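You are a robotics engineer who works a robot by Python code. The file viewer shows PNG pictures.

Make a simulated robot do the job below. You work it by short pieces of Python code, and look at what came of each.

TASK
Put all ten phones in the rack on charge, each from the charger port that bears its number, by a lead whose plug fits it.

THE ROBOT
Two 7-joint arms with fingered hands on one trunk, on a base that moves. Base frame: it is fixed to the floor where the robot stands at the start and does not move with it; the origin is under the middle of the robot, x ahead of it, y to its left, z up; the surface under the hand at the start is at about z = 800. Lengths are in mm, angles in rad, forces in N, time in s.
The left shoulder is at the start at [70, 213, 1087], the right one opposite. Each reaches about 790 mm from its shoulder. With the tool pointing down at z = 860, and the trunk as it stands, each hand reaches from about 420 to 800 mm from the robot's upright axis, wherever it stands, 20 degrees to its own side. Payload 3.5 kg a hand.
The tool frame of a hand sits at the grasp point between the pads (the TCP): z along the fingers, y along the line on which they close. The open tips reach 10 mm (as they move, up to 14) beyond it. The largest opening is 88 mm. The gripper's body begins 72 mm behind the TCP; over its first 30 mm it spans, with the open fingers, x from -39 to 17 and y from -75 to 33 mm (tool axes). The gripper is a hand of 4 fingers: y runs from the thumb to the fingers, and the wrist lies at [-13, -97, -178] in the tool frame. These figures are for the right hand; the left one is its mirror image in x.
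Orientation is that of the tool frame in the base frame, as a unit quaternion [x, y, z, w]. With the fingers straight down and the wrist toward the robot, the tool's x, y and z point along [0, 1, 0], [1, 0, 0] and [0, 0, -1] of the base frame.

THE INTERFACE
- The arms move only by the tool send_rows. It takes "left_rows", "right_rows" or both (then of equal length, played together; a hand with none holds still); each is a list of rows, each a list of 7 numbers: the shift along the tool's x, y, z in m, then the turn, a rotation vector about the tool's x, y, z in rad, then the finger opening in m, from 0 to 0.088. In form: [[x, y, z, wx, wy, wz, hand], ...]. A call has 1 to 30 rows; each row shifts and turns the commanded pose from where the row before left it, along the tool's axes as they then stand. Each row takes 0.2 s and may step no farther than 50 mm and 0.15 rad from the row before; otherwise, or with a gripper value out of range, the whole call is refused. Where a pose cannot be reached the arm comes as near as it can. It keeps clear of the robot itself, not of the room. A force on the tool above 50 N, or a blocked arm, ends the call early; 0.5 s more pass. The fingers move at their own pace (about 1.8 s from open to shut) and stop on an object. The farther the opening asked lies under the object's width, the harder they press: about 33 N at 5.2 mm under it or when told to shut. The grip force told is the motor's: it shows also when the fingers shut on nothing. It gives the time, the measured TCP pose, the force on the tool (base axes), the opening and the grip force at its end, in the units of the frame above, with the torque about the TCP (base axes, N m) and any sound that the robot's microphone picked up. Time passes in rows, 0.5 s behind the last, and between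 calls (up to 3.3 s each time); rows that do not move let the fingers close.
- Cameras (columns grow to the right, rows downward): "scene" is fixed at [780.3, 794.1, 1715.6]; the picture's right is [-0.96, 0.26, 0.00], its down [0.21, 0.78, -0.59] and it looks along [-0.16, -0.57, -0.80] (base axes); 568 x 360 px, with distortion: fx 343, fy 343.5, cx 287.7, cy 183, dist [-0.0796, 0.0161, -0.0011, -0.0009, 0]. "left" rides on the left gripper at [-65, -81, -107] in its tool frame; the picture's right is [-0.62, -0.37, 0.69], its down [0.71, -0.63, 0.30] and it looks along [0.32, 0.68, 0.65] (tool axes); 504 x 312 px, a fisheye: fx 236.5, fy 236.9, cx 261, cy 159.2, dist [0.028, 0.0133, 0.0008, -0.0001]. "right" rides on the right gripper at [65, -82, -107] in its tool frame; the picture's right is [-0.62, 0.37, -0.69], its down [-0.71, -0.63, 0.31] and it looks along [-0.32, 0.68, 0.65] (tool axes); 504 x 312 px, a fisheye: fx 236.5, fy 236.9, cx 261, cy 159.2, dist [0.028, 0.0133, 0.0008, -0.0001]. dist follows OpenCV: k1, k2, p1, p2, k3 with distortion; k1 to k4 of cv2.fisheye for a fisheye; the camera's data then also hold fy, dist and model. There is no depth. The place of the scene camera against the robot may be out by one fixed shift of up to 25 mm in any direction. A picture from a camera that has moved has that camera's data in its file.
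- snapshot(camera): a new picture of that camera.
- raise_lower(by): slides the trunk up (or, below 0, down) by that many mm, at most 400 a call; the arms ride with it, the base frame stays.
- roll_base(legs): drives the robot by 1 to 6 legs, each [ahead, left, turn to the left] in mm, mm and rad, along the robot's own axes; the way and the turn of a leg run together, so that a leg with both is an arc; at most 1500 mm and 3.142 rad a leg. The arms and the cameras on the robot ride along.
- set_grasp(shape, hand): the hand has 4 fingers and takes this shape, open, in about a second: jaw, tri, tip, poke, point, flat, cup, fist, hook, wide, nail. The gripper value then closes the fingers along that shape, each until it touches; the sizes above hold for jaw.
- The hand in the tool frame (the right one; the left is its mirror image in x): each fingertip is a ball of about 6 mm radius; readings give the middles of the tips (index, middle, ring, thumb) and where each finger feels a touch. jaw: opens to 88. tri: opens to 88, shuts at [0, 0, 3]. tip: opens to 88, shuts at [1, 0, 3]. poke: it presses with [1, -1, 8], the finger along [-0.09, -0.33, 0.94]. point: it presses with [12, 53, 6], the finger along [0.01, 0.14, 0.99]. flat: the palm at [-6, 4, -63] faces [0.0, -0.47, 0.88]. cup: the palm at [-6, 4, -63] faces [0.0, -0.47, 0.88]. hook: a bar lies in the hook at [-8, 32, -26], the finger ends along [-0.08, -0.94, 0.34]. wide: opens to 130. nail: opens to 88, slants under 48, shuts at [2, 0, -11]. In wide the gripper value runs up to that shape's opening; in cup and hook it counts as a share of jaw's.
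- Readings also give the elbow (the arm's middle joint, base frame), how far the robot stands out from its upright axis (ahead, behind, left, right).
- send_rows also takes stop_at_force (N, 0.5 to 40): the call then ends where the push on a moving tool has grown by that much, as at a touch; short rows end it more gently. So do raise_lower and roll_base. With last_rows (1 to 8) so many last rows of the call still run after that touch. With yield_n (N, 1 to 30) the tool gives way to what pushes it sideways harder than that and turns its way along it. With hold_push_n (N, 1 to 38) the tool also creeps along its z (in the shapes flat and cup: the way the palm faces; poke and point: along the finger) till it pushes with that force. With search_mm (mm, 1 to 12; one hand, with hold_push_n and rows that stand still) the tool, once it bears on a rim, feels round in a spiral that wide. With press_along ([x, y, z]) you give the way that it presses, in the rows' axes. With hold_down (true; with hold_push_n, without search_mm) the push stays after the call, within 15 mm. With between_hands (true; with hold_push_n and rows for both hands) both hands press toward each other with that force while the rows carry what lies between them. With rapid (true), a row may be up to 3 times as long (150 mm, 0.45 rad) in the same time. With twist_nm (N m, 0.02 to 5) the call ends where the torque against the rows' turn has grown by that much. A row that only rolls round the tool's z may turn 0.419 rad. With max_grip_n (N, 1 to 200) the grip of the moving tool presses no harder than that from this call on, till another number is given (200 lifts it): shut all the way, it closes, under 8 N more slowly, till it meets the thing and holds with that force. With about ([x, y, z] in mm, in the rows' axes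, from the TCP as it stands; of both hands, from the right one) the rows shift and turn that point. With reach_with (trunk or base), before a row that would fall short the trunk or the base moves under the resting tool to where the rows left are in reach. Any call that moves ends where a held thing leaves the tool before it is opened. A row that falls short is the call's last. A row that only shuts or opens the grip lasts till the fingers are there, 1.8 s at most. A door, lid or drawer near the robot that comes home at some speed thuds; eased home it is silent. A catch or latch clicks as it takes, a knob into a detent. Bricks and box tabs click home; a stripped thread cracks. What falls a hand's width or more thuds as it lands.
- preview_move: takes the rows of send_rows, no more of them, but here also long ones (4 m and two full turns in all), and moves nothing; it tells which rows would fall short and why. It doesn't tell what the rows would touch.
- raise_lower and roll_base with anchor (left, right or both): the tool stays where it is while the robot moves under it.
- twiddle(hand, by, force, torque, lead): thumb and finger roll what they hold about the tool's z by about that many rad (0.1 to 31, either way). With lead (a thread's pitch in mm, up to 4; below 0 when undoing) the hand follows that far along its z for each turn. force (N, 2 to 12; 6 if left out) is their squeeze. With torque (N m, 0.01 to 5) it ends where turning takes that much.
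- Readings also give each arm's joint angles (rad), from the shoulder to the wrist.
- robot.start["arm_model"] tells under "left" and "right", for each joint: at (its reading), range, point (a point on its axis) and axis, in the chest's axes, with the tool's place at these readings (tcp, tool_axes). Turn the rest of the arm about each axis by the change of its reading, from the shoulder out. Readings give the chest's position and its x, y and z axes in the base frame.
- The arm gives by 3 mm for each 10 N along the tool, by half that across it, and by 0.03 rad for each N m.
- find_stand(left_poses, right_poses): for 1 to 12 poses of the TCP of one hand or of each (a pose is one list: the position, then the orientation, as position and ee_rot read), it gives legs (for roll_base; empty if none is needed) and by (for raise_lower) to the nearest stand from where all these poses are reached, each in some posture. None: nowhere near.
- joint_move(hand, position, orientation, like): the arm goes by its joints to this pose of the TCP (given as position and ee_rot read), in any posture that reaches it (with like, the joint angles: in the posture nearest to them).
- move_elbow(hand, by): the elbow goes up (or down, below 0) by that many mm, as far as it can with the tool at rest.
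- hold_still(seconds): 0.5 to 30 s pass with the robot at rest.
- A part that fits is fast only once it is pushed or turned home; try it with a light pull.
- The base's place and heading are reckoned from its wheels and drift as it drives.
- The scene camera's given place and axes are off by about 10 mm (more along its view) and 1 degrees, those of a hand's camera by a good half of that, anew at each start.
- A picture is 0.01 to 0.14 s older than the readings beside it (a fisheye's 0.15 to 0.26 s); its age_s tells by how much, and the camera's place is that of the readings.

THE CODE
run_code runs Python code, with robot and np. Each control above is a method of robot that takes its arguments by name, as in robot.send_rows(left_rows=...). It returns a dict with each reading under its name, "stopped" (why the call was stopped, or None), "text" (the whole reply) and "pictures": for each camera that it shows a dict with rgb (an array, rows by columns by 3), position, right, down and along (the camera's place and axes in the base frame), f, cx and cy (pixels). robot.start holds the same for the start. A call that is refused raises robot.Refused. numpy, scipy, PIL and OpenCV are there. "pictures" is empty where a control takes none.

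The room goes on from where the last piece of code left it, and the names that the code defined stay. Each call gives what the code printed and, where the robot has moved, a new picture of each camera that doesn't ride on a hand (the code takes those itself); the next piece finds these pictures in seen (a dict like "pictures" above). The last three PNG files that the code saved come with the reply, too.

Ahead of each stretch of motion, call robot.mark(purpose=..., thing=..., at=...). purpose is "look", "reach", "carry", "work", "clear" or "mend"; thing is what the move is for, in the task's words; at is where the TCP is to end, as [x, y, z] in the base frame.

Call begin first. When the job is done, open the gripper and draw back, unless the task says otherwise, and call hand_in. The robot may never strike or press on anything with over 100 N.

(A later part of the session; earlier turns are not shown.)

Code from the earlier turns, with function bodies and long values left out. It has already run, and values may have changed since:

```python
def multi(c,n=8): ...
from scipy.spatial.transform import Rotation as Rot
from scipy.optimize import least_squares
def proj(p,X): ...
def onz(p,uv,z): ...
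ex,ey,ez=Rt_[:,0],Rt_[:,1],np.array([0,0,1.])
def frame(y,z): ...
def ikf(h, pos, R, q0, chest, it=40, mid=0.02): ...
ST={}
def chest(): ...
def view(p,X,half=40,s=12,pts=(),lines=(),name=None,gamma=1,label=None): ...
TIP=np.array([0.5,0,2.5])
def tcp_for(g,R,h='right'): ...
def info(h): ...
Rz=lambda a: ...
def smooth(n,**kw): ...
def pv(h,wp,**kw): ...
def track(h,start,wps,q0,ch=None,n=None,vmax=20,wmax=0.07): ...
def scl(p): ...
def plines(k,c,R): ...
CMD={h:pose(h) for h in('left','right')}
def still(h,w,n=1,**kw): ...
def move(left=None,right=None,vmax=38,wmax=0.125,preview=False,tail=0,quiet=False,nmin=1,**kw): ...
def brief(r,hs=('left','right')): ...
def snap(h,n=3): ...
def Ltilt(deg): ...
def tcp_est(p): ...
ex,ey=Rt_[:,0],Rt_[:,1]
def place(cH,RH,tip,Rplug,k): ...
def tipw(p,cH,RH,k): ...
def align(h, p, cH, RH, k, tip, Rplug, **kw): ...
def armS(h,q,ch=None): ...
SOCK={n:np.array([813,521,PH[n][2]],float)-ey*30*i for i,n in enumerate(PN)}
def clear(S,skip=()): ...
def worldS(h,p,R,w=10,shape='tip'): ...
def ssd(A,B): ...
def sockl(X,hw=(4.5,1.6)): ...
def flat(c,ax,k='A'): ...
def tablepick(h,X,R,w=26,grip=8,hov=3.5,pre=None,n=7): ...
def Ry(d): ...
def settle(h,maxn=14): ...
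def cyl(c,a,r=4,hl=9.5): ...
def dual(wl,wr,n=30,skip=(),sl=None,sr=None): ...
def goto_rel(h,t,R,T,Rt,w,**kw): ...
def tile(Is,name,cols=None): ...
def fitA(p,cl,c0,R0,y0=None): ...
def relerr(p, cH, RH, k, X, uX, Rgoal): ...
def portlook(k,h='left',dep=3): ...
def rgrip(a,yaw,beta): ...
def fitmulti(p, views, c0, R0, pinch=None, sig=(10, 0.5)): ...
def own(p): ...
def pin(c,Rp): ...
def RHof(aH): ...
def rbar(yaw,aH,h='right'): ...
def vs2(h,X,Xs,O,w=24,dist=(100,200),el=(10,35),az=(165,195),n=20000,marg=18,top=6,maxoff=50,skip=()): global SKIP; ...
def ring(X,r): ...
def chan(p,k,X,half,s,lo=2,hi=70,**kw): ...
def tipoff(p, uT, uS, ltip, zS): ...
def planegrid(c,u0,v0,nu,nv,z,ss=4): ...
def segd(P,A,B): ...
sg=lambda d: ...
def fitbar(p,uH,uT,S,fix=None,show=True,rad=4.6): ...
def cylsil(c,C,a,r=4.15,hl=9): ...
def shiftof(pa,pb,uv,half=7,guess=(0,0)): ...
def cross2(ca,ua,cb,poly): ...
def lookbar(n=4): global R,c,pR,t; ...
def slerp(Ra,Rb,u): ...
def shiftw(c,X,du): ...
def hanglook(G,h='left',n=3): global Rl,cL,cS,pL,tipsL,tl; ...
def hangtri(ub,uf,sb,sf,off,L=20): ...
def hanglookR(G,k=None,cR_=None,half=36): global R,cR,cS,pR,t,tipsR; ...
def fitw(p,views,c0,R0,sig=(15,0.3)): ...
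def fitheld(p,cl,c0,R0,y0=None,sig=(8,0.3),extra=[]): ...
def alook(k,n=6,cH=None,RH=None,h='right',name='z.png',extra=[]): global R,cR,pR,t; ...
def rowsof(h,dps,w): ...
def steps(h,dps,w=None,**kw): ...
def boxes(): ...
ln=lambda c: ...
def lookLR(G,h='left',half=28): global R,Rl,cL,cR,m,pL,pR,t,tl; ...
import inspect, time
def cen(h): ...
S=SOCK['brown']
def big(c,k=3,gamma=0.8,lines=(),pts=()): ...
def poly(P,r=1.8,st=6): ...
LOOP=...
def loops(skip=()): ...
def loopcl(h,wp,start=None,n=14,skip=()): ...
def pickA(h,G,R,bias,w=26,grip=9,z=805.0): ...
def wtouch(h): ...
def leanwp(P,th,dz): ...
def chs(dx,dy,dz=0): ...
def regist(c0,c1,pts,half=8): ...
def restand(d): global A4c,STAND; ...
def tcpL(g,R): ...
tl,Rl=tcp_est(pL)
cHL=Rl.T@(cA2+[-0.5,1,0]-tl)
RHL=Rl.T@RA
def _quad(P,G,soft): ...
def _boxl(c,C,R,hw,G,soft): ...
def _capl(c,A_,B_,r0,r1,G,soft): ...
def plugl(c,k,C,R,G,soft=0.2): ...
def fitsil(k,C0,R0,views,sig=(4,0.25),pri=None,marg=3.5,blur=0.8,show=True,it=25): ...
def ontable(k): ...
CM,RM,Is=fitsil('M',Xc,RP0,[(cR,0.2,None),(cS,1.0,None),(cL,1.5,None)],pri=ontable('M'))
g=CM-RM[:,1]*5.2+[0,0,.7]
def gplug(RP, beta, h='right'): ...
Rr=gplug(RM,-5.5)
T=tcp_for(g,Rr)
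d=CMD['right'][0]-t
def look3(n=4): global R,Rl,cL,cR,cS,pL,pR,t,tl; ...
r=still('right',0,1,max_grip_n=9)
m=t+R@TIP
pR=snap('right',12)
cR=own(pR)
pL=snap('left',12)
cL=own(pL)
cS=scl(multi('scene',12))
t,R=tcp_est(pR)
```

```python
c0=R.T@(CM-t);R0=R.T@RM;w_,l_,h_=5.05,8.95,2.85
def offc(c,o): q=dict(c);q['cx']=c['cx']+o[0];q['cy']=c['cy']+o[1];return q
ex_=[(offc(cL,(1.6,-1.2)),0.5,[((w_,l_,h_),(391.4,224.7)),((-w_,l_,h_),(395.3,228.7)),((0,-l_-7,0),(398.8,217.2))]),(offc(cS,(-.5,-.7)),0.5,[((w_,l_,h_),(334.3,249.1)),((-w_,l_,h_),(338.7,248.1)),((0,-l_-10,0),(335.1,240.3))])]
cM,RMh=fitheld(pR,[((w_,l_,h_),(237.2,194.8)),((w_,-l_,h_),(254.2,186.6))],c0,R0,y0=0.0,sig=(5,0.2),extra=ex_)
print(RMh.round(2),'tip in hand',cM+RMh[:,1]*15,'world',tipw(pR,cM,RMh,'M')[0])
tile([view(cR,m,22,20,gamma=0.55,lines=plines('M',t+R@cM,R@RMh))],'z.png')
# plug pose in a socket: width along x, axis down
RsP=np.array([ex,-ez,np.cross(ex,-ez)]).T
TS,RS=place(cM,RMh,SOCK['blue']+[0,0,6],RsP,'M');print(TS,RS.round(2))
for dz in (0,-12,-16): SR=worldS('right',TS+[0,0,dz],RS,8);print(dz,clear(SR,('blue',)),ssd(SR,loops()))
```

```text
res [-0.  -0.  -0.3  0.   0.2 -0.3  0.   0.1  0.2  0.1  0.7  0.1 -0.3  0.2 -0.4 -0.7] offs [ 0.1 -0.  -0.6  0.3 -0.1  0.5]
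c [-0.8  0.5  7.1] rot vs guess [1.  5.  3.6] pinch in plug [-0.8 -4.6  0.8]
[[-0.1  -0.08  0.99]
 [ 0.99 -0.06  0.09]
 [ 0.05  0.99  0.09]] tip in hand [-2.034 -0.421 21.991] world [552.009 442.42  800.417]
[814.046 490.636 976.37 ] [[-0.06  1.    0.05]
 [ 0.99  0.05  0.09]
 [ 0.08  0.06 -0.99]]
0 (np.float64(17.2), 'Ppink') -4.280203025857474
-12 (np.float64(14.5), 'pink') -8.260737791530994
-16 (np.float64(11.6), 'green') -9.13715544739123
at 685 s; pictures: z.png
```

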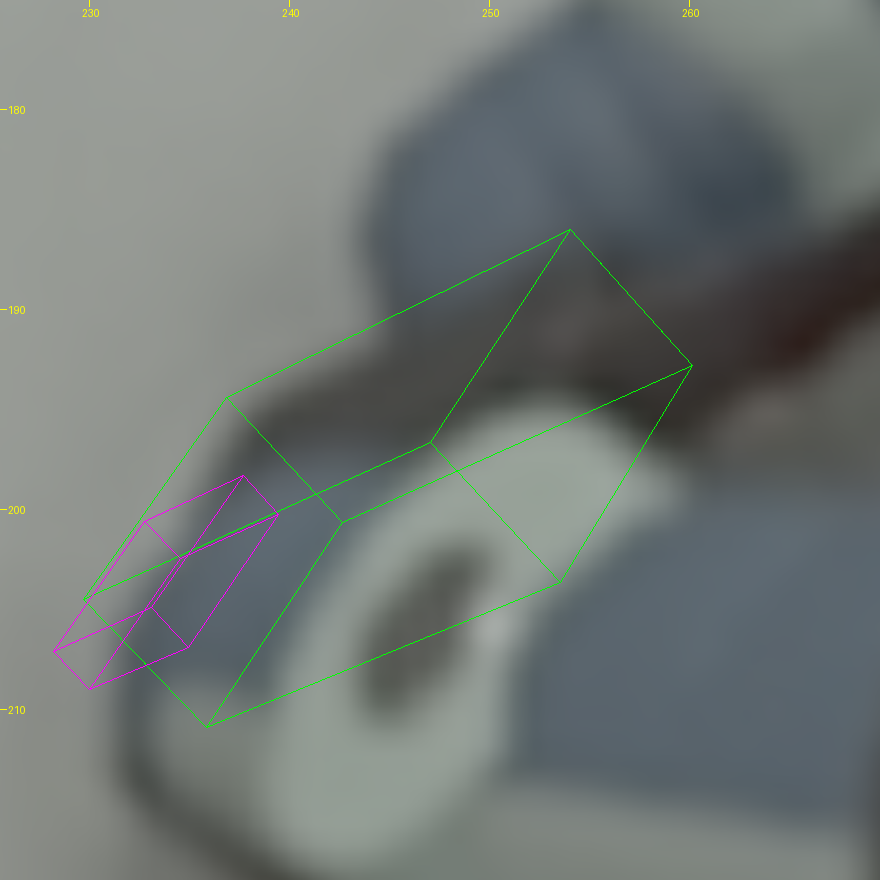

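```python
def fitE(p,views,c0,R0,sig=(5,0.2),pinax=0,usepin=True,show=True):
    """views: (camera, offset sigma, obs); obs = (local pt, uv) or (local pt a, local pt b, uv on that edge)"""
    t,R=tcp_est(p);nv=len(views);h=p['hand'];tp=np.array(ST[h+'_fingertips'])[[0,3]];u=tp[0]-tp[1];u/=np.linalg.norm(u);u=u*[.6,1,.6];u/=np.linalg.norm(u)
    tc=ST.get(h+'_touch');ym=0.5*tp[:,1].mean()+0.25*(tc[0][1]+tc[3][1]) if usepin else 0;mid=np.array([tp[:,0].mean(),ym,tp[:,2].mean()])
    def f(v,only=False):
        c=c0+v[:3];Rp=Rot.from_rotvec(v[3:6]).as_matrix()@R0;r=[]
        for i,(cm,so,ob) in enumerate(views):
            o=v[6+2*i:8+2*i];pj=lambda x:proj(cm,t+R@(c+Rp@np.array(x,float)))+o
            for e in ob:
                if len(e)==2: r+=list((pj(e[0])-np.array(e[1]))/0.45)
                else: a_,b_=pj(e[0]),pj(e[1]);n=np.array([a_[1]-b_[1],b_[0]-a_[0]]);r.append((np.array(e[2])-a_)@n/np.linalg.norm(n)/0.3)
        if only: return np.array(r)
        for i in range(nv): r+=list(v[6+2*i:8+2*i]/views[i][1])
        r+=list(v[:3]/sig[0])+list(v[3:6]/sig[1])
        if usepin: r+=[(mid-c)@Rp[:,pinax]/0.35]+[u@Rp[:,j]/0.07 for j in range(3) if j!=pinax]
        return np.array(r)
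    s=least_squares(f,np.zeros(6+2*nv));c=c0+s.x[:3];Rp=Rot.from_rotvec(s.x[3:6]).as_matrix()@R0
    if show: print('res',(f(s.x,True)*.4).round(1),'offs',s.x[6:].round(1),'\n c',c.round(1),'axis',Rp[:,1].round(2),'wide',Rp[:,0].round(2),'pinch in plug',(Rp.T@(mid-c)).round(1))
    return c,Rp
F1,F2,B1=(w_,l_,h_),(-w_,l_,h_),(w_,-l_,h_)
cM,RMh=fitE(pR,[(cR,0.2,[(F1,F2,(236.2,197.2)),(F1,F2,(234.5,200.8)),(F1,B1,(240,193.6)),(F1,B1,(243.5,192)),(F1,B1,(250,188.8)),(B1,(254.2,186.6))])]+ex_,c0,R0)
print('tip in hand',cM+RMh[:,1]*15,'world',tipw(pR,cM,RMh,'M')[0])
TS,RS=place(cM,RMh,SOCK['blue']+[0,0,6],RsP,'M');print(TS,RS.round(2))
tile([view(cR,m,22,20,gamma=0.55,lines=plines('M',t+R@cM,R@RMh)),view(cS,(805,490,980),30,15,gamma=0.7,lines=[(np.array(v),(0,255,255)) for v in LOOP.values()])],'z.png',2)
```

```text
res [ 0.1 -0.2 -0.1  0.1  0.1 -0.2  0.1  0.1 -0.3  0.3 -0.1  0.2  0.1  0.7  0.1 -0.3  0.1 -0.2 -0.7] offs [ 0.1 -0.  -0.9  0.4 -0.2  0.7] 
 c [-1.1  0.2  6.4] axis [-0.1  -0.04  0.99] wide [0.   1.   0.04] pinch in plug [-0.3 -2.8  1.7]
tip in hand [-2.582 -0.396 21.361] world [552.055 441.588 800.46 ]
[814.443 490.983 975.809] [[ 0.04  1.    0.05]
 [ 0.99 -0.05  0.1 ]
 [ 0.1   0.04 -0.99]]
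at 685 s; pictures: z.png
```

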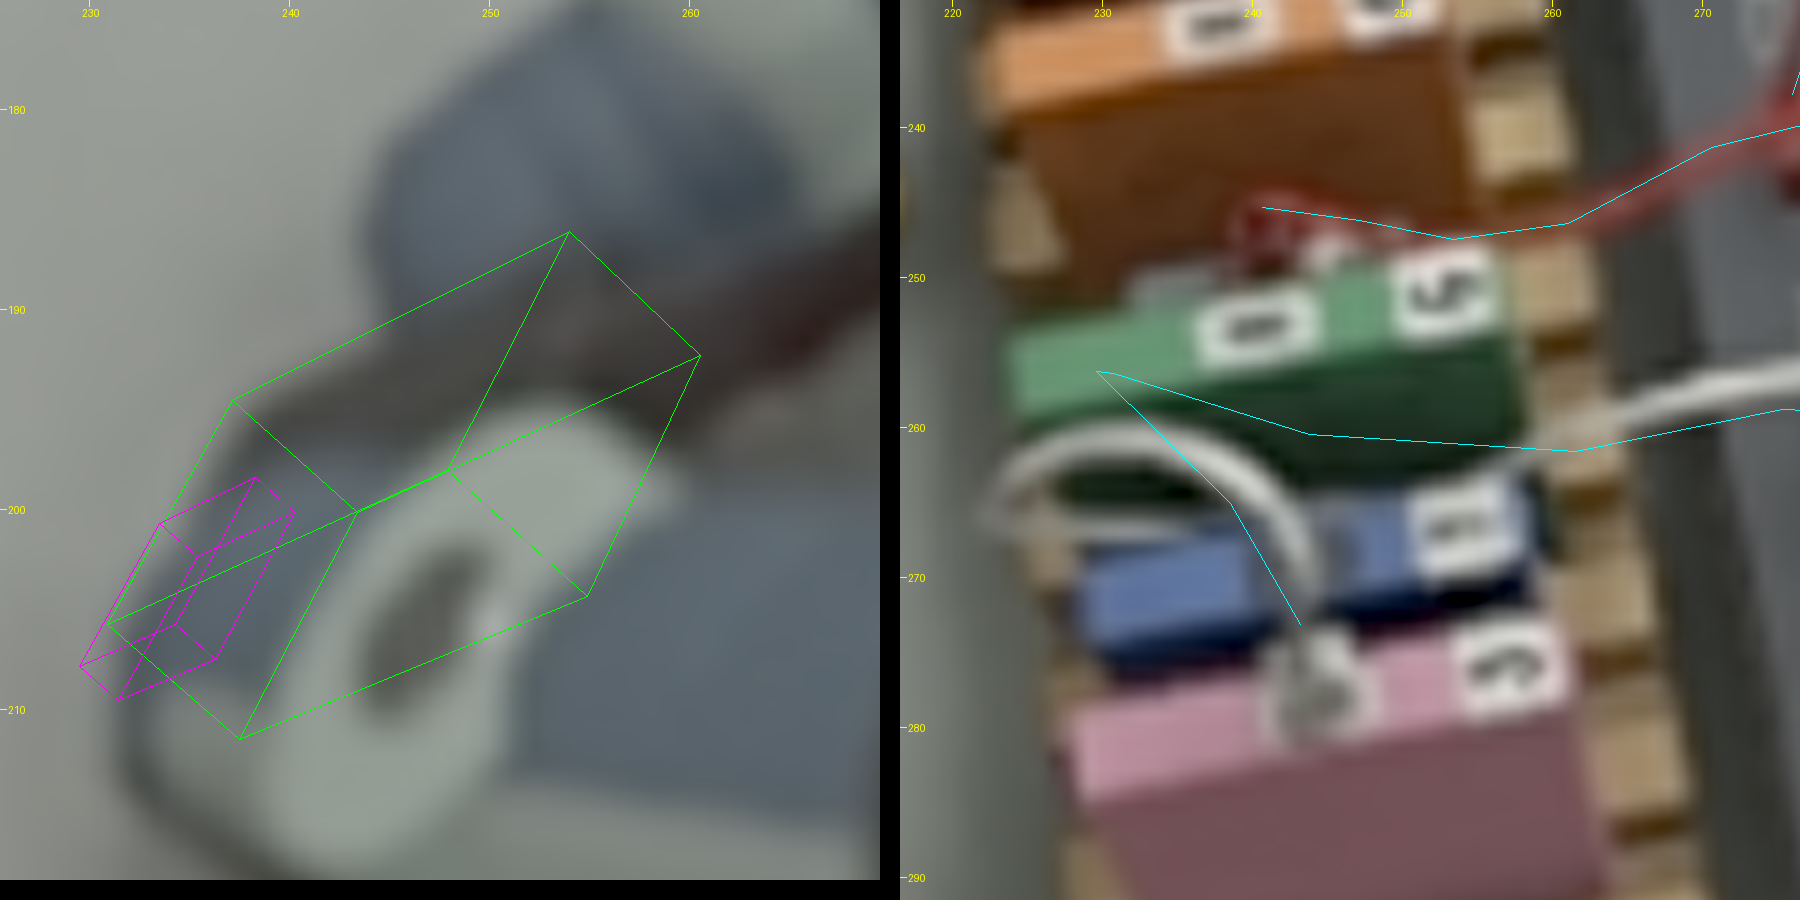

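```python
def H2(pitch=0,yaw=0):
    # left hand pointing ahead, index side up (pitch>0: pointing down a little)
    a_=np.radians(pitch);return Rz(np.radians(yaw))@frame(-ey,np.cos(a_)*ex-np.sin(a_)*ez)
print(H2().round(2), (H2()@RHL).round(2))
p0,R0=CMD['right'];pl0,Rl0=CMD['left']
wr=[(p0+[2,0,40],R0,0),(np.array([600,450,1010.]),slerp(R0,RS,.5),0),(np.array([690,480,1055.]),slerp(R0,RS,.9),0),(np.array([775,491,1030.]),RS,0),(TS+[-8,0,14],RS,0),(TS,RS,0)]
WL=np.array([680,650,1030.]);RW=H2(15,0)
wl=[(np.array([560,560,1095.]),slerp(Rl0,RW,.25),0),(np.array([620,650,1060.]),slerp(Rl0,RW,.7),0),(WL,RW,0)]
T=dual(wl,wr,skip=('table','blue'));print(loopcl('right',wr),pv('left',wl),pv('right',wr))
for P in ([800,370,1100],[780,380,1090],[760,400,1100]):
  for pit,yw in ((0,0),(0,-20),(10,-20),(10,-35)):
    RH_=H2(pit,yw);P=np.array(P,float);Tl=track('left',(WL,RW),[(tcpL(P,RH_),RH_,16)],T['left'][-1,:7]);SL=np.vstack([worldS('left',tcpL(P,RH_),RH_,16,'nail'),armS('left',Tl[-1,:7])])
    RP=RH_@RHL;C=tcpL(P,RH_)+RH_@cHL;y=-RP[:,2];Rr=frame(y,RP[:,1]);Tr=tcp_for(C-RP[:,1]*5,Rr)
    Tq=track('right',(TS,RS),[(Tr,Rr,18)],T['right'][-1,:7]);SR=np.vstack([worldS('right',Tr,Rr,18),armS('right',Tq[-1,:7])])
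    print(P,pit,yw,'L %.0f/%.2f'%(Tl[:,7].max(),Tl[:,8].min()),'R %.0f/%.2f'%(Tq[:,7].max(),Tq[:,8].min()),'gap %.1f'%ssd(SL,SR),clear(SL),round(ssd(SL,loops())),Tl[-1,:7].round(2))
```

```text
[[ 0.   -0.04  1.  ]
 [ 0.   -1.   -0.04]
 [ 1.    0.    0.  ]] [[-0.04  0.   -1.  ]
 [-1.   -0.    0.04]
 [-0.    1.    0.  ]]
mutual 62 at 17; dist [285. 245. 216. 191. 168. 164. 171. 189. 197. 206. 215.]
  left clear 158.1 ('pink', 1.0) ikerr 0.1 margin 0.06 [ 2.09  0.93  0.57  2.12 -0.43  0.32 -2.93]
  right clear 17.3 ('Ppink', 0.97) ikerr 0.0 margin 0.25 [ 1.97 -0.15  0.58  0.91  0.57 -0.26 -0.12]
[111, 91, 73, 62, 60, 60, 55, 40, 46, 50, 48, 35, 6, -5] every row is in reach right hand would fall short: row 7, 8, 9, 10, 11, 12 (row 7: the arm would meet the other arm; short by 30.0 mm and 0.087 rad; the last pose is in reach with the trunk mo
[ 800.  370. 1100.] 0 0 L 0/0.07 R 29/0.02 gap 5.1 (np.float64(77.6), 'green') 20 [ 1.8  -0.    0.97  1.21 -0.24  0.51 -2.66]
[ 800.  370. 1100.] 0 -20 L 0/0.07 R 27/0.02 gap 5.1 (np.float64(57.1), 'green') 36 [ 1.73  0.06  0.93  1.04 -0.48  0.   -2.69]
[ 800.  370. 1100.] 10 -20 L 0/0.07 R 31/0.02 gap 5.1 (np.float64(78.0), 'green') 50 [ 1.81  0.05  0.94  1.04 -0.32 -0.08 -2.53]
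[ 800.  370. 1100.] 10 -35 L 0/0.07 R 16/0.02 gap 5.1 (np.float64(57.4), 'Ppink') 43 [ 1.66 -0.01  1.01  0.67 -0.46 -0.57 -2.53]
[ 780.  380. 1090.] 0 0 L 0/0.07 R 32/0.02 gap 5.1 (np.float64(88.4), 'green') 14 [ 1.81  0.05  0.96  1.35 -0.29  0.59 -2.71]
[ 780.  380. 1090.] 0 -20 L 0/0.07 R 23/0.02 gap 5.1 (np.float64(64.5), 'green') 29 [ 1.76  0.12  0.91  1.19 -0.51  0.08 -2.75]
[ 780.  380. 1090.] 10 -20 L 0/0.07 R 54/0.02 gap 5.1 (np.float64(84.2), 'green') 44 [ 1.84  0.12  0.92  1.2  -0.34  0.   -2.57]
[ 780.  380. 1090.] 10 -35 L 0/0.07 R 23/0.02 gap 5.1 (np.float64(63.8), 'Ppink') 58 [ 1.72  0.09  0.96  0.92 -0.48 -0.44 -2.57]
[ 760.  400. 1100.] 0 0 L 0/0.07 R 0/0.04 gap 5.1 (np.float64(112.6), 'green') 33 [ 1.87  0.14  0.95  1.51 -0.3   0.65 -2.73]
[ 760.  400. 1100.] 0 -20 L 0/0.07 R 12/0.02 gap 5.1 (np.float64(87.0), 'pink') 50 [ 1.82  0.21  0.9   1.37 -0.52  0.13 -2.78]
[ 760.  400. 1100.] 10 -20 L 0/0.07 R 7/0.02 gap 5.1 (np.float64(106.4), 'pink') 65 [ 1.91  0.21  0.91  1.37 -0.35  0.06 -2.59]
[ 760.  400. 1100.] 10 -35 L 0/0.07 R 12/0.02 gap 5.1 (np.float64(85.6), 'pink') 77 [ 1.81  0.2   0.93  1.13 -0.48 -0.36 -2.6 ]
at 685 s; pictures: scene
```

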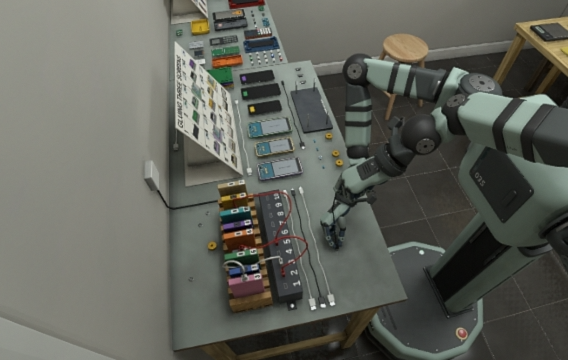

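```python
def hopose(P,phi,tilt,side,beta=-3,cH=None,RH=None,back=5):
    cH=cHL if cH is None else cH;RH=RHL if RH is None else RH
    Q=Rot.from_rotvec(np.radians([tilt[0],tilt[1],0])).as_matrix();RL_=Q@Rz(np.radians(phi))@Ltilt(90);TL_=tcpL(P,RL_)
    RP=RL_@RH;C=TL_+RL_@cH;y=side*RP[:,2];a_=RP[:,1];x=np.cross(y,a_);b=np.radians(beta);Rr=frame(y,np.cos(b)*a_-np.sin(b)*x)
    return TL_,RL_,tcp_for(C-a_*back,Rr),Rr
def hosearch(Sx,qL,qR,n=1500,seed=0,ch=None,box=((640,800),(-170,130),(990,1130))):
    rng=np.random.default_rng(seed);out=[];ch=ch or chest();LP=loops()
    for i in range(n):
        P=np.array([rng.uniform(*box[0]),Sx[1]+rng.uniform(*box[1]),rng.uniform(*box[2])]);dv=Sx+[0,0,30]-P
        if not 90<np.linalg.norm(dv)<200: continue
        side=rng.choice([-1,1]);phi=rng.uniform(15,75) if side<0 else rng.uniform(-45,10);tilt=rng.uniform(-25,25,2)
        TL_,RL_,Tr,Rr=hopose(P,phi,tilt,side);dh=dv-Rr[:,2]*(dv@Rr[:,2]);cs=dh@Rr[:,0]/np.linalg.norm(dh)
        ql,el,ml=ikf('left',TL_,RL_,qL,ch,it=25);
        if el>1 or ml<0.15: continue
        qr,er,mr=ikf('right',Tr,Rr,qR,ch,it=25)
        if er>1 or mr<0.15: continue
        SL=np.vstack([worldS('left',TL_,RL_,16,'nail'),armS('left',ql,ch)]);SR=np.vstack([worldS('right',Tr,Rr,18),armS('right',qr,ch)])
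        far=np.linalg.norm(SR[:,:3]-Tr,axis=1)>60
        out.append((min(ml,mr),cs,P.round(),round(phi),tilt.round(),side,round(ssd(SL,SR),1),round(ssd(SL,SR[far])),clear(SL)[0],round(ssd(SL,LP)),round(ml,2),round(mr,2)))
    return out
qLr=np.array([1.75,0.3,0.9,1.5,-0.3,0.0,0.2]);qRr=np.array([1.9,0.2,1.0,1.2,0.7,-0.1,-0.4])
t0=time.time();res=hosearch(SOCK['blue'],qLr,qRr,n=2500);print(time.time()-t0,len(res))
ok=[r_ for r_ in res if r_[6]>2 and r_[7]>25 and r_[8]>25 and r_[9]>10]
for r_ in sorted(ok,key=lambda r_:-(min(r_[0],.4)+0.25*r_[1]))[:14]: print(round(r_[1],2),*r_[2:])
print();
for r_ in sorted([r_ for r_ in ok if r_[5]>0],key=lambda r_:-(min(r_[0],.4)+0.25*r_[1]))[:6]: print(round(r_[1],2),*r_[2:])
```

```text
65.42766690254211 767
1.0 [ 653.  428. 1025.] 17 [ 25. -13.] -1 5.1 47 112.0 20 0.62 0.35
1.0 [ 770.  406. 1106.] 59 [10. -2.] -1 5.1 47 109.6 74 0.36 0.35
1.0 [ 739.  387. 1130.] 43 [16.  1.] -1 5.1 47 145.7 109 0.46 0.35
0.99 [ 743.  401. 1089.] 41 [17. -9.] -1 5.1 47 102.4 59 0.48 0.35
0.99 [ 734.  407. 1129.] 35 [14. -9.] -1 5.1 47 139.3 98 0.58 0.35
0.99 [ 755.  429. 1057.] 33 [24. -3.] -1 5.1 47 68.6 48 0.58 0.35
0.99 [ 756.  399. 1059.] 57 [16.  2.] -1 5.1 47 75.4 38 0.35 0.35
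0.98 [ 732.  421. 1108.] 44 [ 17. -17.] -1 5.1 47 120.4 66 0.42 0.35
0.98 [ 726.  421. 1050.] 42 [13.  1.] -1 5.1 47 73.4 31 0.56 0.35
0.97 [ 674.  440. 1036.] 30 [ 14. -10.] -1 5.1 47 99.9 20 0.39 0.35
0.96 [ 659.  418. 1034.] 34 [23.  4.] -1 5.1 47 114.4 31 0.59 0.35
0.96 [ 732.  405. 1030.] 54 [24. -4.] -1 5.1 47 63.2 13 0.36 0.35
0.94 [ 737.  369. 1070.] 36 [13. -0.] -1 5.1 47 89.9 48 0.45 0.35
0.94 [ 700.  380. 1080.] 22 [ 19. -11.] -1 5.1 47 112.6 59 0.57 0.35

0.26 [ 751.  409. 1103.] -30 [ 11. -23.] 1 5.1 49 100.4 73 0.41 0.75
0.2 [ 794.  508. 1108.] -5 [ 17. -21.] 1 5.1 49 97.5 66 0.77 0.63
0.15 [ 797.  499. 1110.] -7 [ 23. -19.] 1 5.1 49 101.4 68 0.74 0.68
0.09 [ 774.  369. 1080.] -16 [ 13. -13.] 1 5.1 49 76.7 56 0.39 0.91
0.03 [ 778.  402. 1084.] -10 [ 20. -17.] 1 5.1 49 88.2 53 0.53 0.91
0.01 [ 792.  573. 1095.] -3 [ 14. -20.] 1 5.1 49 98.0 78 0.81 0.43
at 685 s; pictures: none, as the robot has not moved
```

```python
WL=np.array([690,635,1030.]);RW=Rz(np.radians(15))@Ltilt(62)
wl=[(np.array([565,565,1095.]),slerp(Rl0,RW,.3),0),(np.array([625,640,1060.]),slerp(Rl0,RW,.75),0),(WL,RW,0)]
wr=[(p0+[2,-2,40],R0,0),(np.array([590,435,990.]),slerp(R0,RS,.35),0),(np.array([680,470,1055.]),slerp(R0,RS,.8),0),(np.array([770,491,1030.]),RS,0),(TS+[-10,0,12],RS,0),(TS,RS,0)]
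T=dual(wl,wr,skip=('table','blue'));print(loopcl('right',wr))
tx=move(left=wl,right=wr,preview=True,nmin=20)
assert 'short' not in tx
robot.mark(purpose='carry',thing='micro plug of the black lead to phone 1',at=list(map(float,TS)))
r=smooth(22,left=wl,right=wr,tail=1);info('right');cen('right')
def slook(name,k='M',cH=None,RH=None,n=8,extra=[]):
    global pR,cR,t,R,S
    pR=snap('right',n);cR=own(pR);t,R=tcp_est(pR);S=SOCK[name];cH=cM if cH is None else cH;RH=RMh if RH is None else RH
    tw,Rw=tipw(pR,cH,RH,k);print('tip-sock',(tw-S).round(1),'rot',np.degrees(Rot.from_matrix(Rw@RsP.T).as_rotvec()).round(1),'sock px',proj(cR,S).round(1))
    tile([view(cR,(236,200),24,19,gamma=0.55,lines=plines(k,t+R@cH,R@RH)+[sockl(S)]),view(cR,(236,200),24,19,gamma=0.55)]+extra,'z.png',2)
pL=snap('left',4);cL=own(pL)
slook('blue',extra=[view(cL,TS,45,10,gamma=0.6),view(snap('right',1),(220,160),150,3,gamma=.7)])
```

```text
mutual 81 at 30; dist [285. 244. 210. 188. 171. 162. 162. 178. 192. 193. 198.]
  left clear 142.9 ('pink', 1.0) ikerr 0.0 margin 0.24 [ 2.04  0.96  0.76  1.95 -0.06  0.21 -0.11]
  right clear 17.4 ('Ppink', 0.97) ikerr 0.0 margin 0.24 [ 1.97 -0.15  0.58  0.92  0.57 -0.26 -0.12]
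[111, 91, 74, 63, 59, 69, 50, 38, 48, 46, 44, 36, 7, -5]
20 every row is in reach
left fingertips at the last pose, as now bent (base frame): [[698.0, 645.0, 1037.0], [678.0, 681.0, 1046.0], [673.0, 692.0, 1036.0], [674.0, 641.0, 1036.0]]
right fingertips at the last pose, as now bent (base frame): [[822.0, 493.0, 973.0], [808.0, 481.0, 1025.0], [805.0, 466.0, 1028.0], [804.0, 493.0, 973.0]]
t 691.1 stopped=None
 left p=[689.0, 634.7, 1030.0] F=[1.3, 0.2, 0.7] w=11.3 g=6.5 q=[ 2.06  0.95  0.75  1.97 -0.06  0.22 -0.11]
   touch [[-0.6, 6.8, -9.1], None, None, [-1.5, -10.0, -11.0]]
 right p=[811.8, 490.6, 977.2] F=[0.5, -0.5, 0.7] w=5.6 g=9.0 q=[ 2.01 -0.13  0.58  0.99  0.56 -0.24 -0.1 ]
   touch [[0.4, 5.7, 2.7], None, None, [-0.1, -4.4, 3.1]]
  err left [-1.  -0.3  0. ] [ 0.1 -0.  -0.4]
  err right [-2.6 -0.4  1.4] [-0.4 -0.2  0. ]
  tips [[1.2, 8.8, 4.6], [-0.2, -9.2, 2.2]] mid [811.8 491.4 973.9] touch [[0.4, 5.7, 2.7], None, None, [-0.1, -4.4, 3.1]]
  offset in pinch [-0.68  0.19 -1.  ] w 5.6
tip-sock [-1.8  0.3  7.4] rot [-0.3 -0.2  0.1] sock px [227.9 206. ]
at 691 s; pictures: scene, z.png
```

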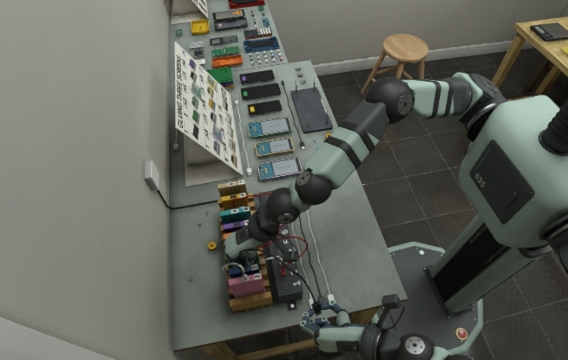

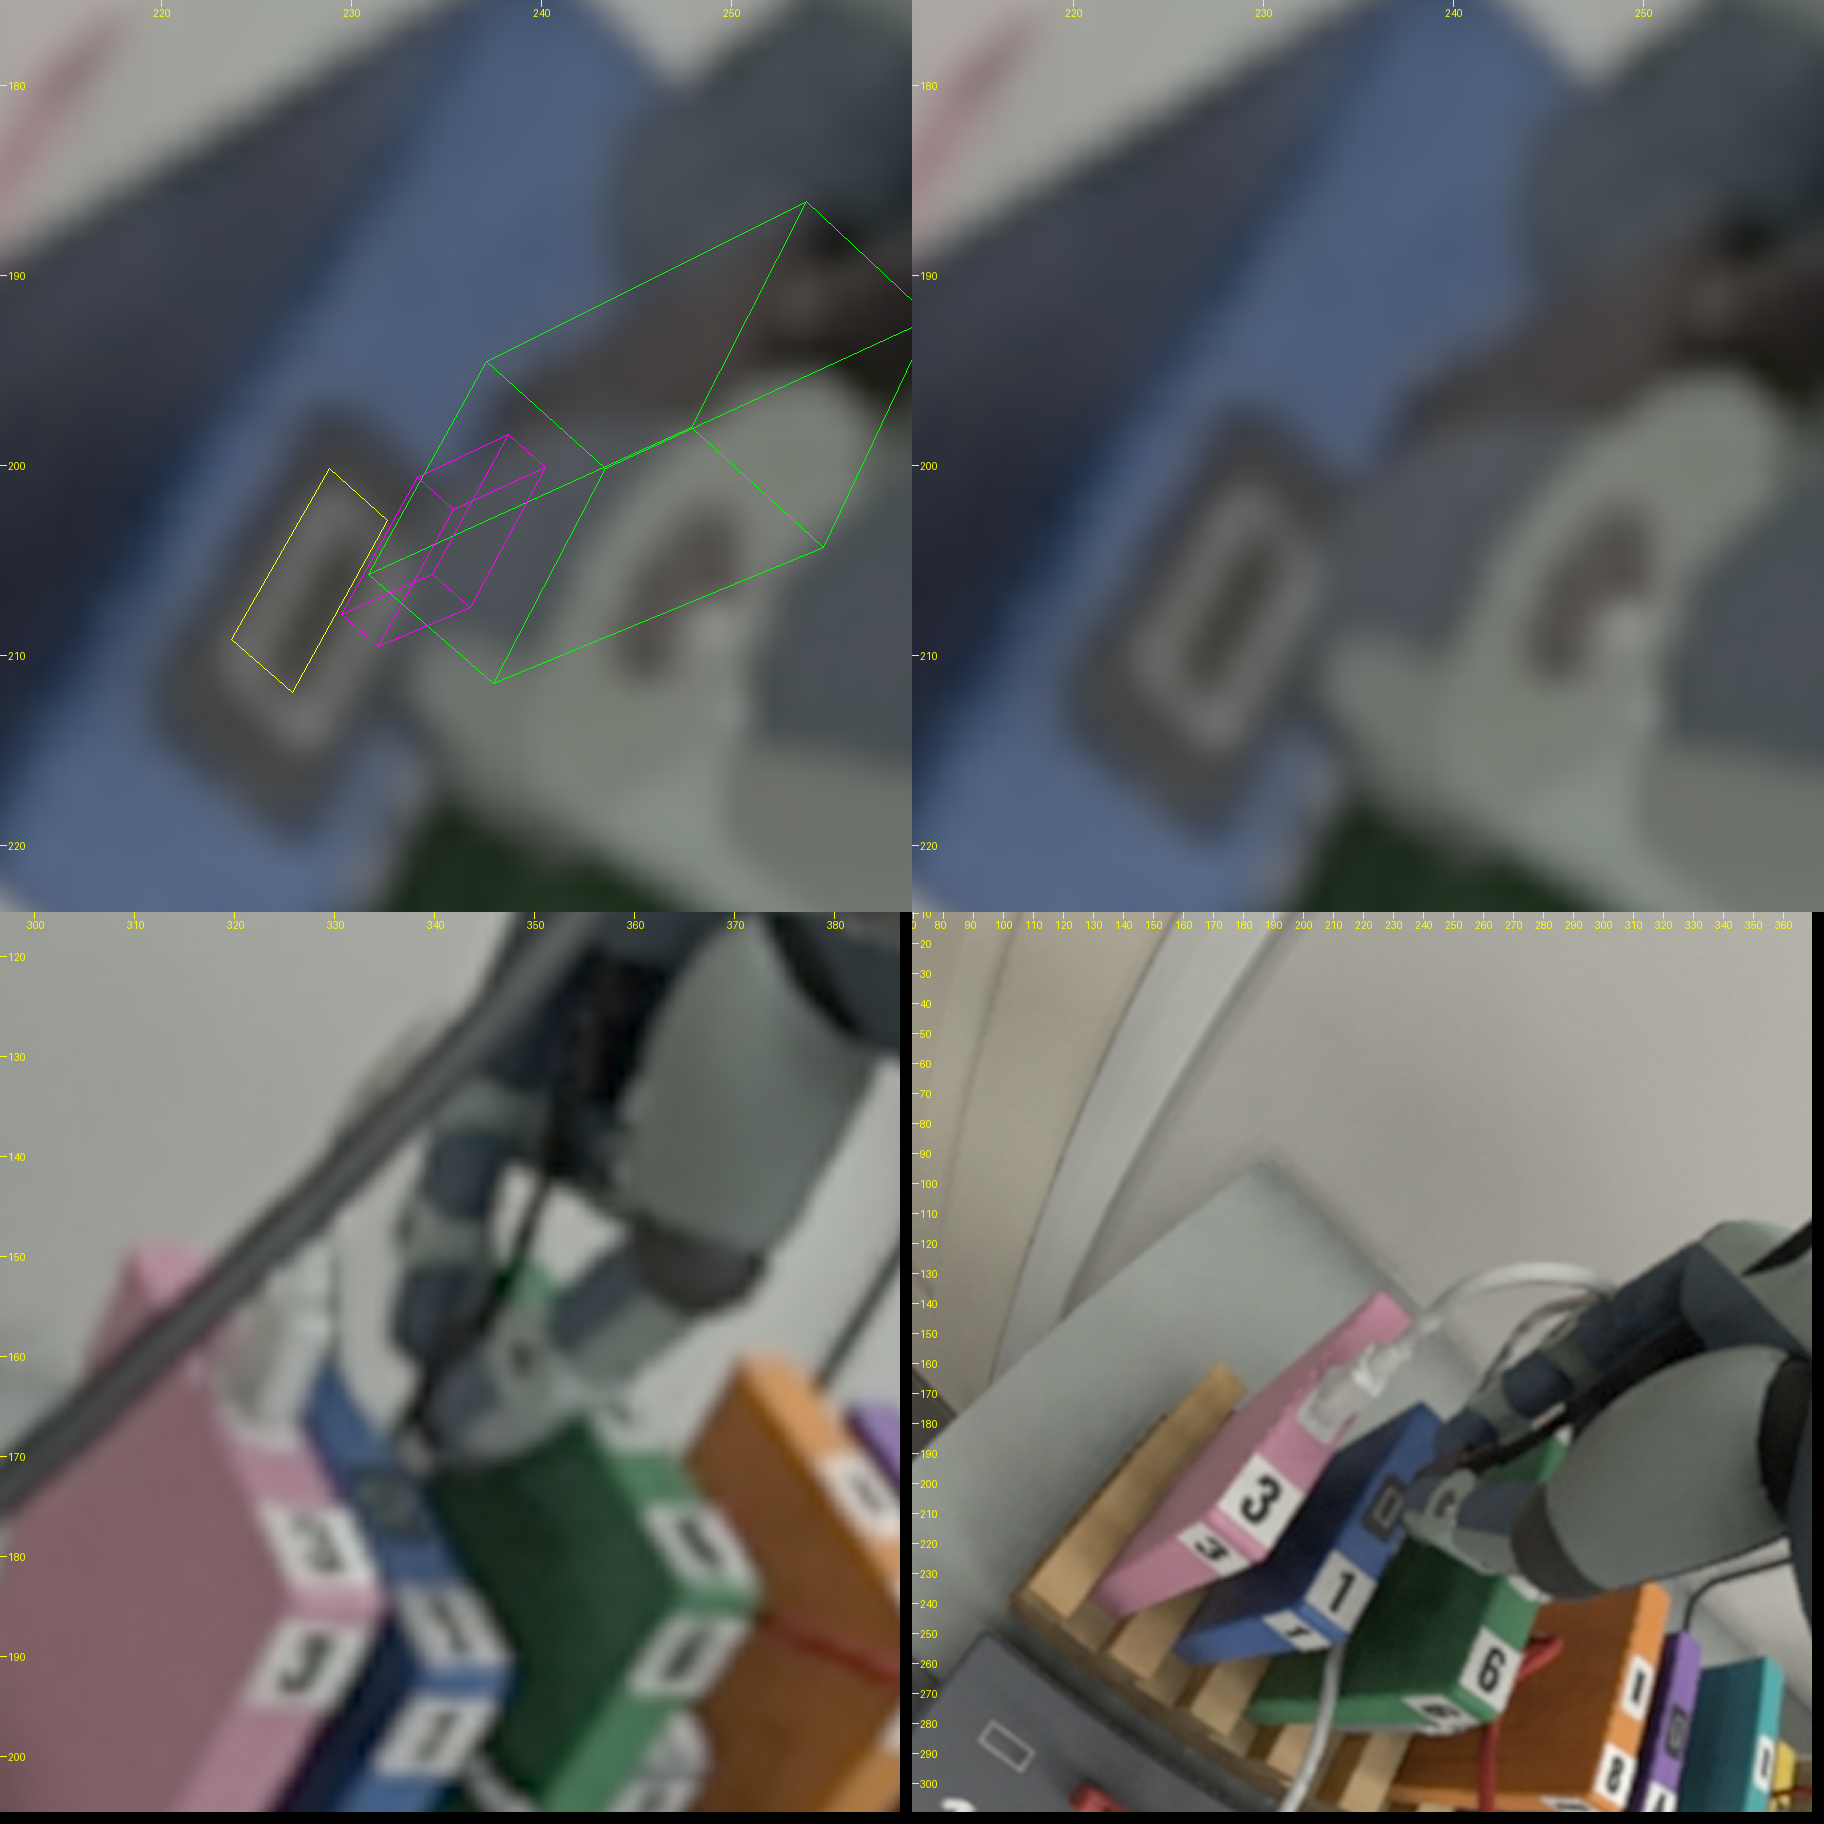

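```python
pR=snap('right',14);cR=own(pR);t,R=tcp_est(pR);pL=snap('left',12);cL=own(pL);tw,Rw=tipw(pR,cM,RMh,'M')
tile([chan(cR,(-1,0,1),(243,197),20,22,lo=1,hi=80),chan(cR,(1,.2,0),(236,202),20,22,lo=1,hi=80),view(cL,tw,13,34,gamma=0.6,lines=plines('M',t+R@cM,R@RMh)+[sockl(S)]),view(cL,tw,13,34,gamma=0.6)],'z.png',2)
```

```text
at 691 s; pictures: z.png
```

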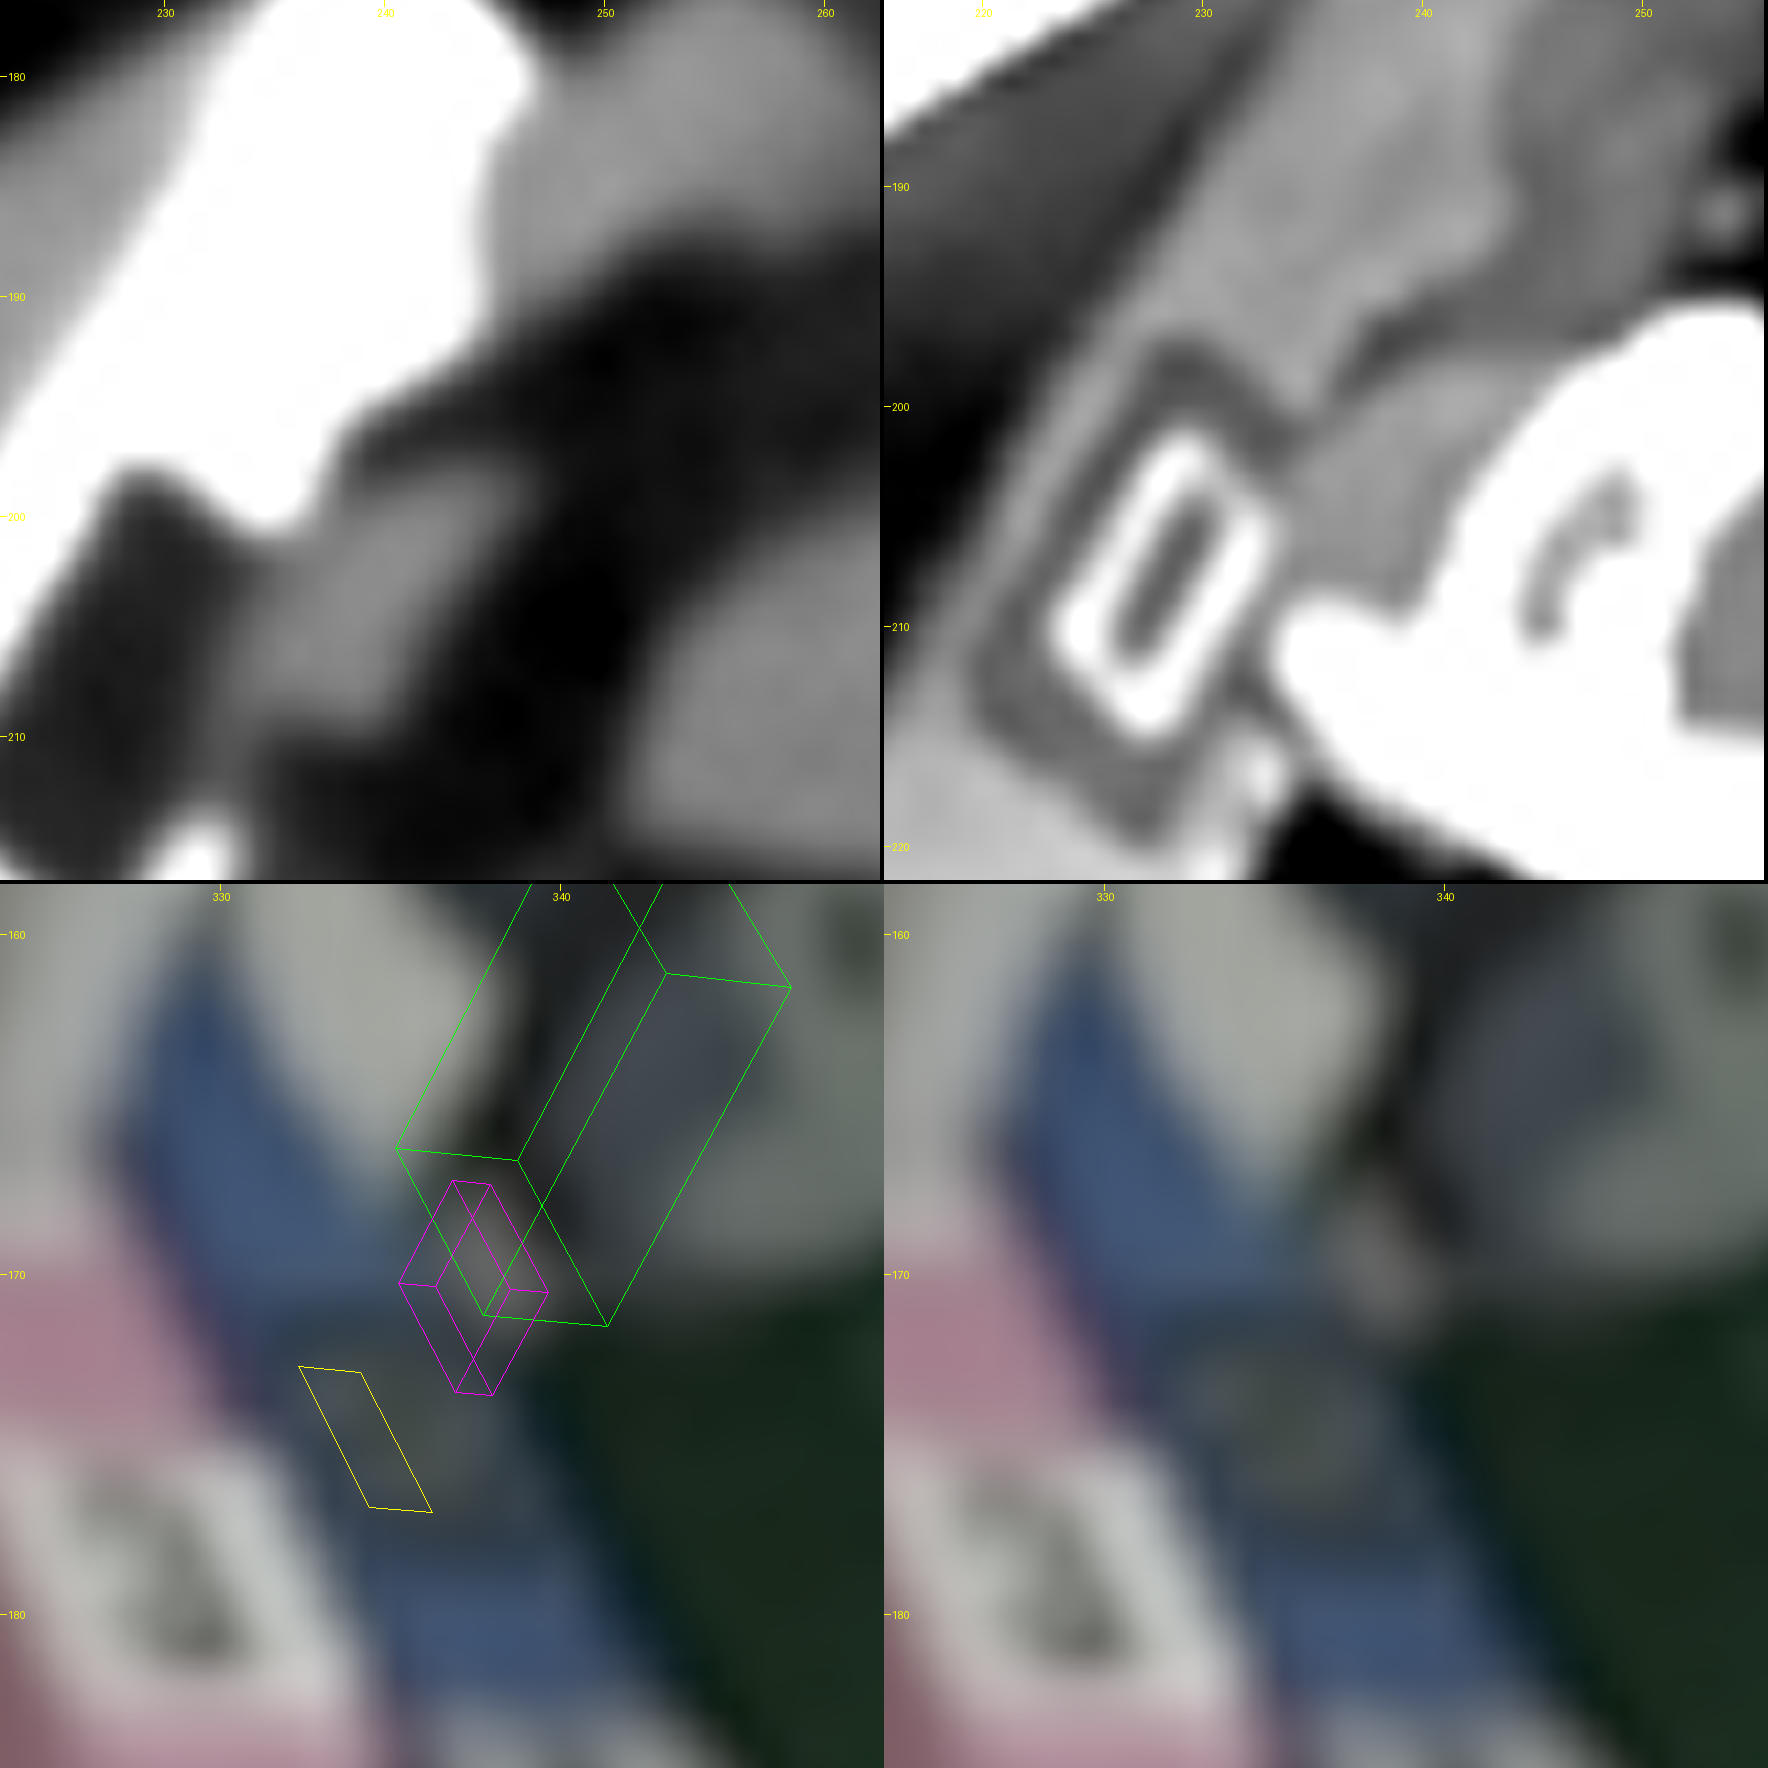

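```python
So=onz(cR,(228.3,208.0),S[2]);oL=np.array((335.8,174.6))-proj(cL,So);print(So-S,oL)
ownobs=[(F1,F2,(235.7,198.8)),(F1,(236.9,195.9)),(F1,B1,(241,193.9)),(F1,B1,(250,188.9)),(B1,(254.5,186.4))]
for ex2 in ([],[(offc(cL,oL),0.4,[((0,12.6,0.9),(338.1,169.4)),(F1,B1,(337.6,164.5)),(F1,B1,(338.6,162))])]):
    c2,R2=fitE(pR,[(cR,0.2,ownobs)]+ex2,cM,RMh,sig=(1.5,0.1));tw,Rw=tipw(pR,c2,R2,'M');print('   tip-sock',(tw-So).round(1),np.degrees(Rot.from_matrix(Rw@RsP.T).as_rotvec()).round(1))
```

```text
[-1.121 -1.001  0.   ] [ 0.692 -0.787]
res [ 0.   0.1  0.   0.1 -0.  -0.1  0.1] offs [0. 0.] 
 c [-1.3 -0.   5.9] axis [-0.09 -0.12  0.99] wide [0.02 0.99 0.12] pinch in plug [-0.  -2.7  1.6]
   tip-sock [-2.1  1.2  8. ] [0.5 4.  1.7]
res [ 0.1  0.2 -0.   0.1 -0.  -0.1  0.1  0.2  0.4  0.3  0.1] offs [-0.  -0.   0.3 -0.1] 
 c [-1.3 -0.1  5.8] axis [-0.09 -0.11  0.99] wide [0.02 0.99 0.12] pinch in plug [ 0.1 -2.5  1.5]
   tip-sock [-2.1  1.3  8.1] [0.4 3.9 1.4]
at 691 s; pictures: none, as the robot has not moved
```

```python
cM,RMh=c2,R2;SOCK['blue']=So*[1,1,0]+[0,0,S[2]]
robot.mark(purpose='work',thing='micro plug into phone 1',at=list(map(float,TS-[0,0,12])))
r=align('right',pR,cM,RMh,'M',So+[0,0,3],RsP,nmin=4,tail=1,quiet=True);info('right')
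pL=snap('left',8);cL=own(pL)
slook('blue',n=10,extra=[view(cL,So+[0,0,5],13,34,gamma=0.6)])
```

```text
tips [[1.2, 8.8, 4.6], [-0.2, -9.2, 2.2]] mid [814.  492.1 967.9] touch [[1.3, 5.5, 3.6], None, None, [-0.1, -5.0, 2.8]]
tip-sock [0.5 0.7 2.4] rot [0.1 0.3 0. ] sock px [230.8 208.4]
at 692 s; pictures: scene, z.png
```

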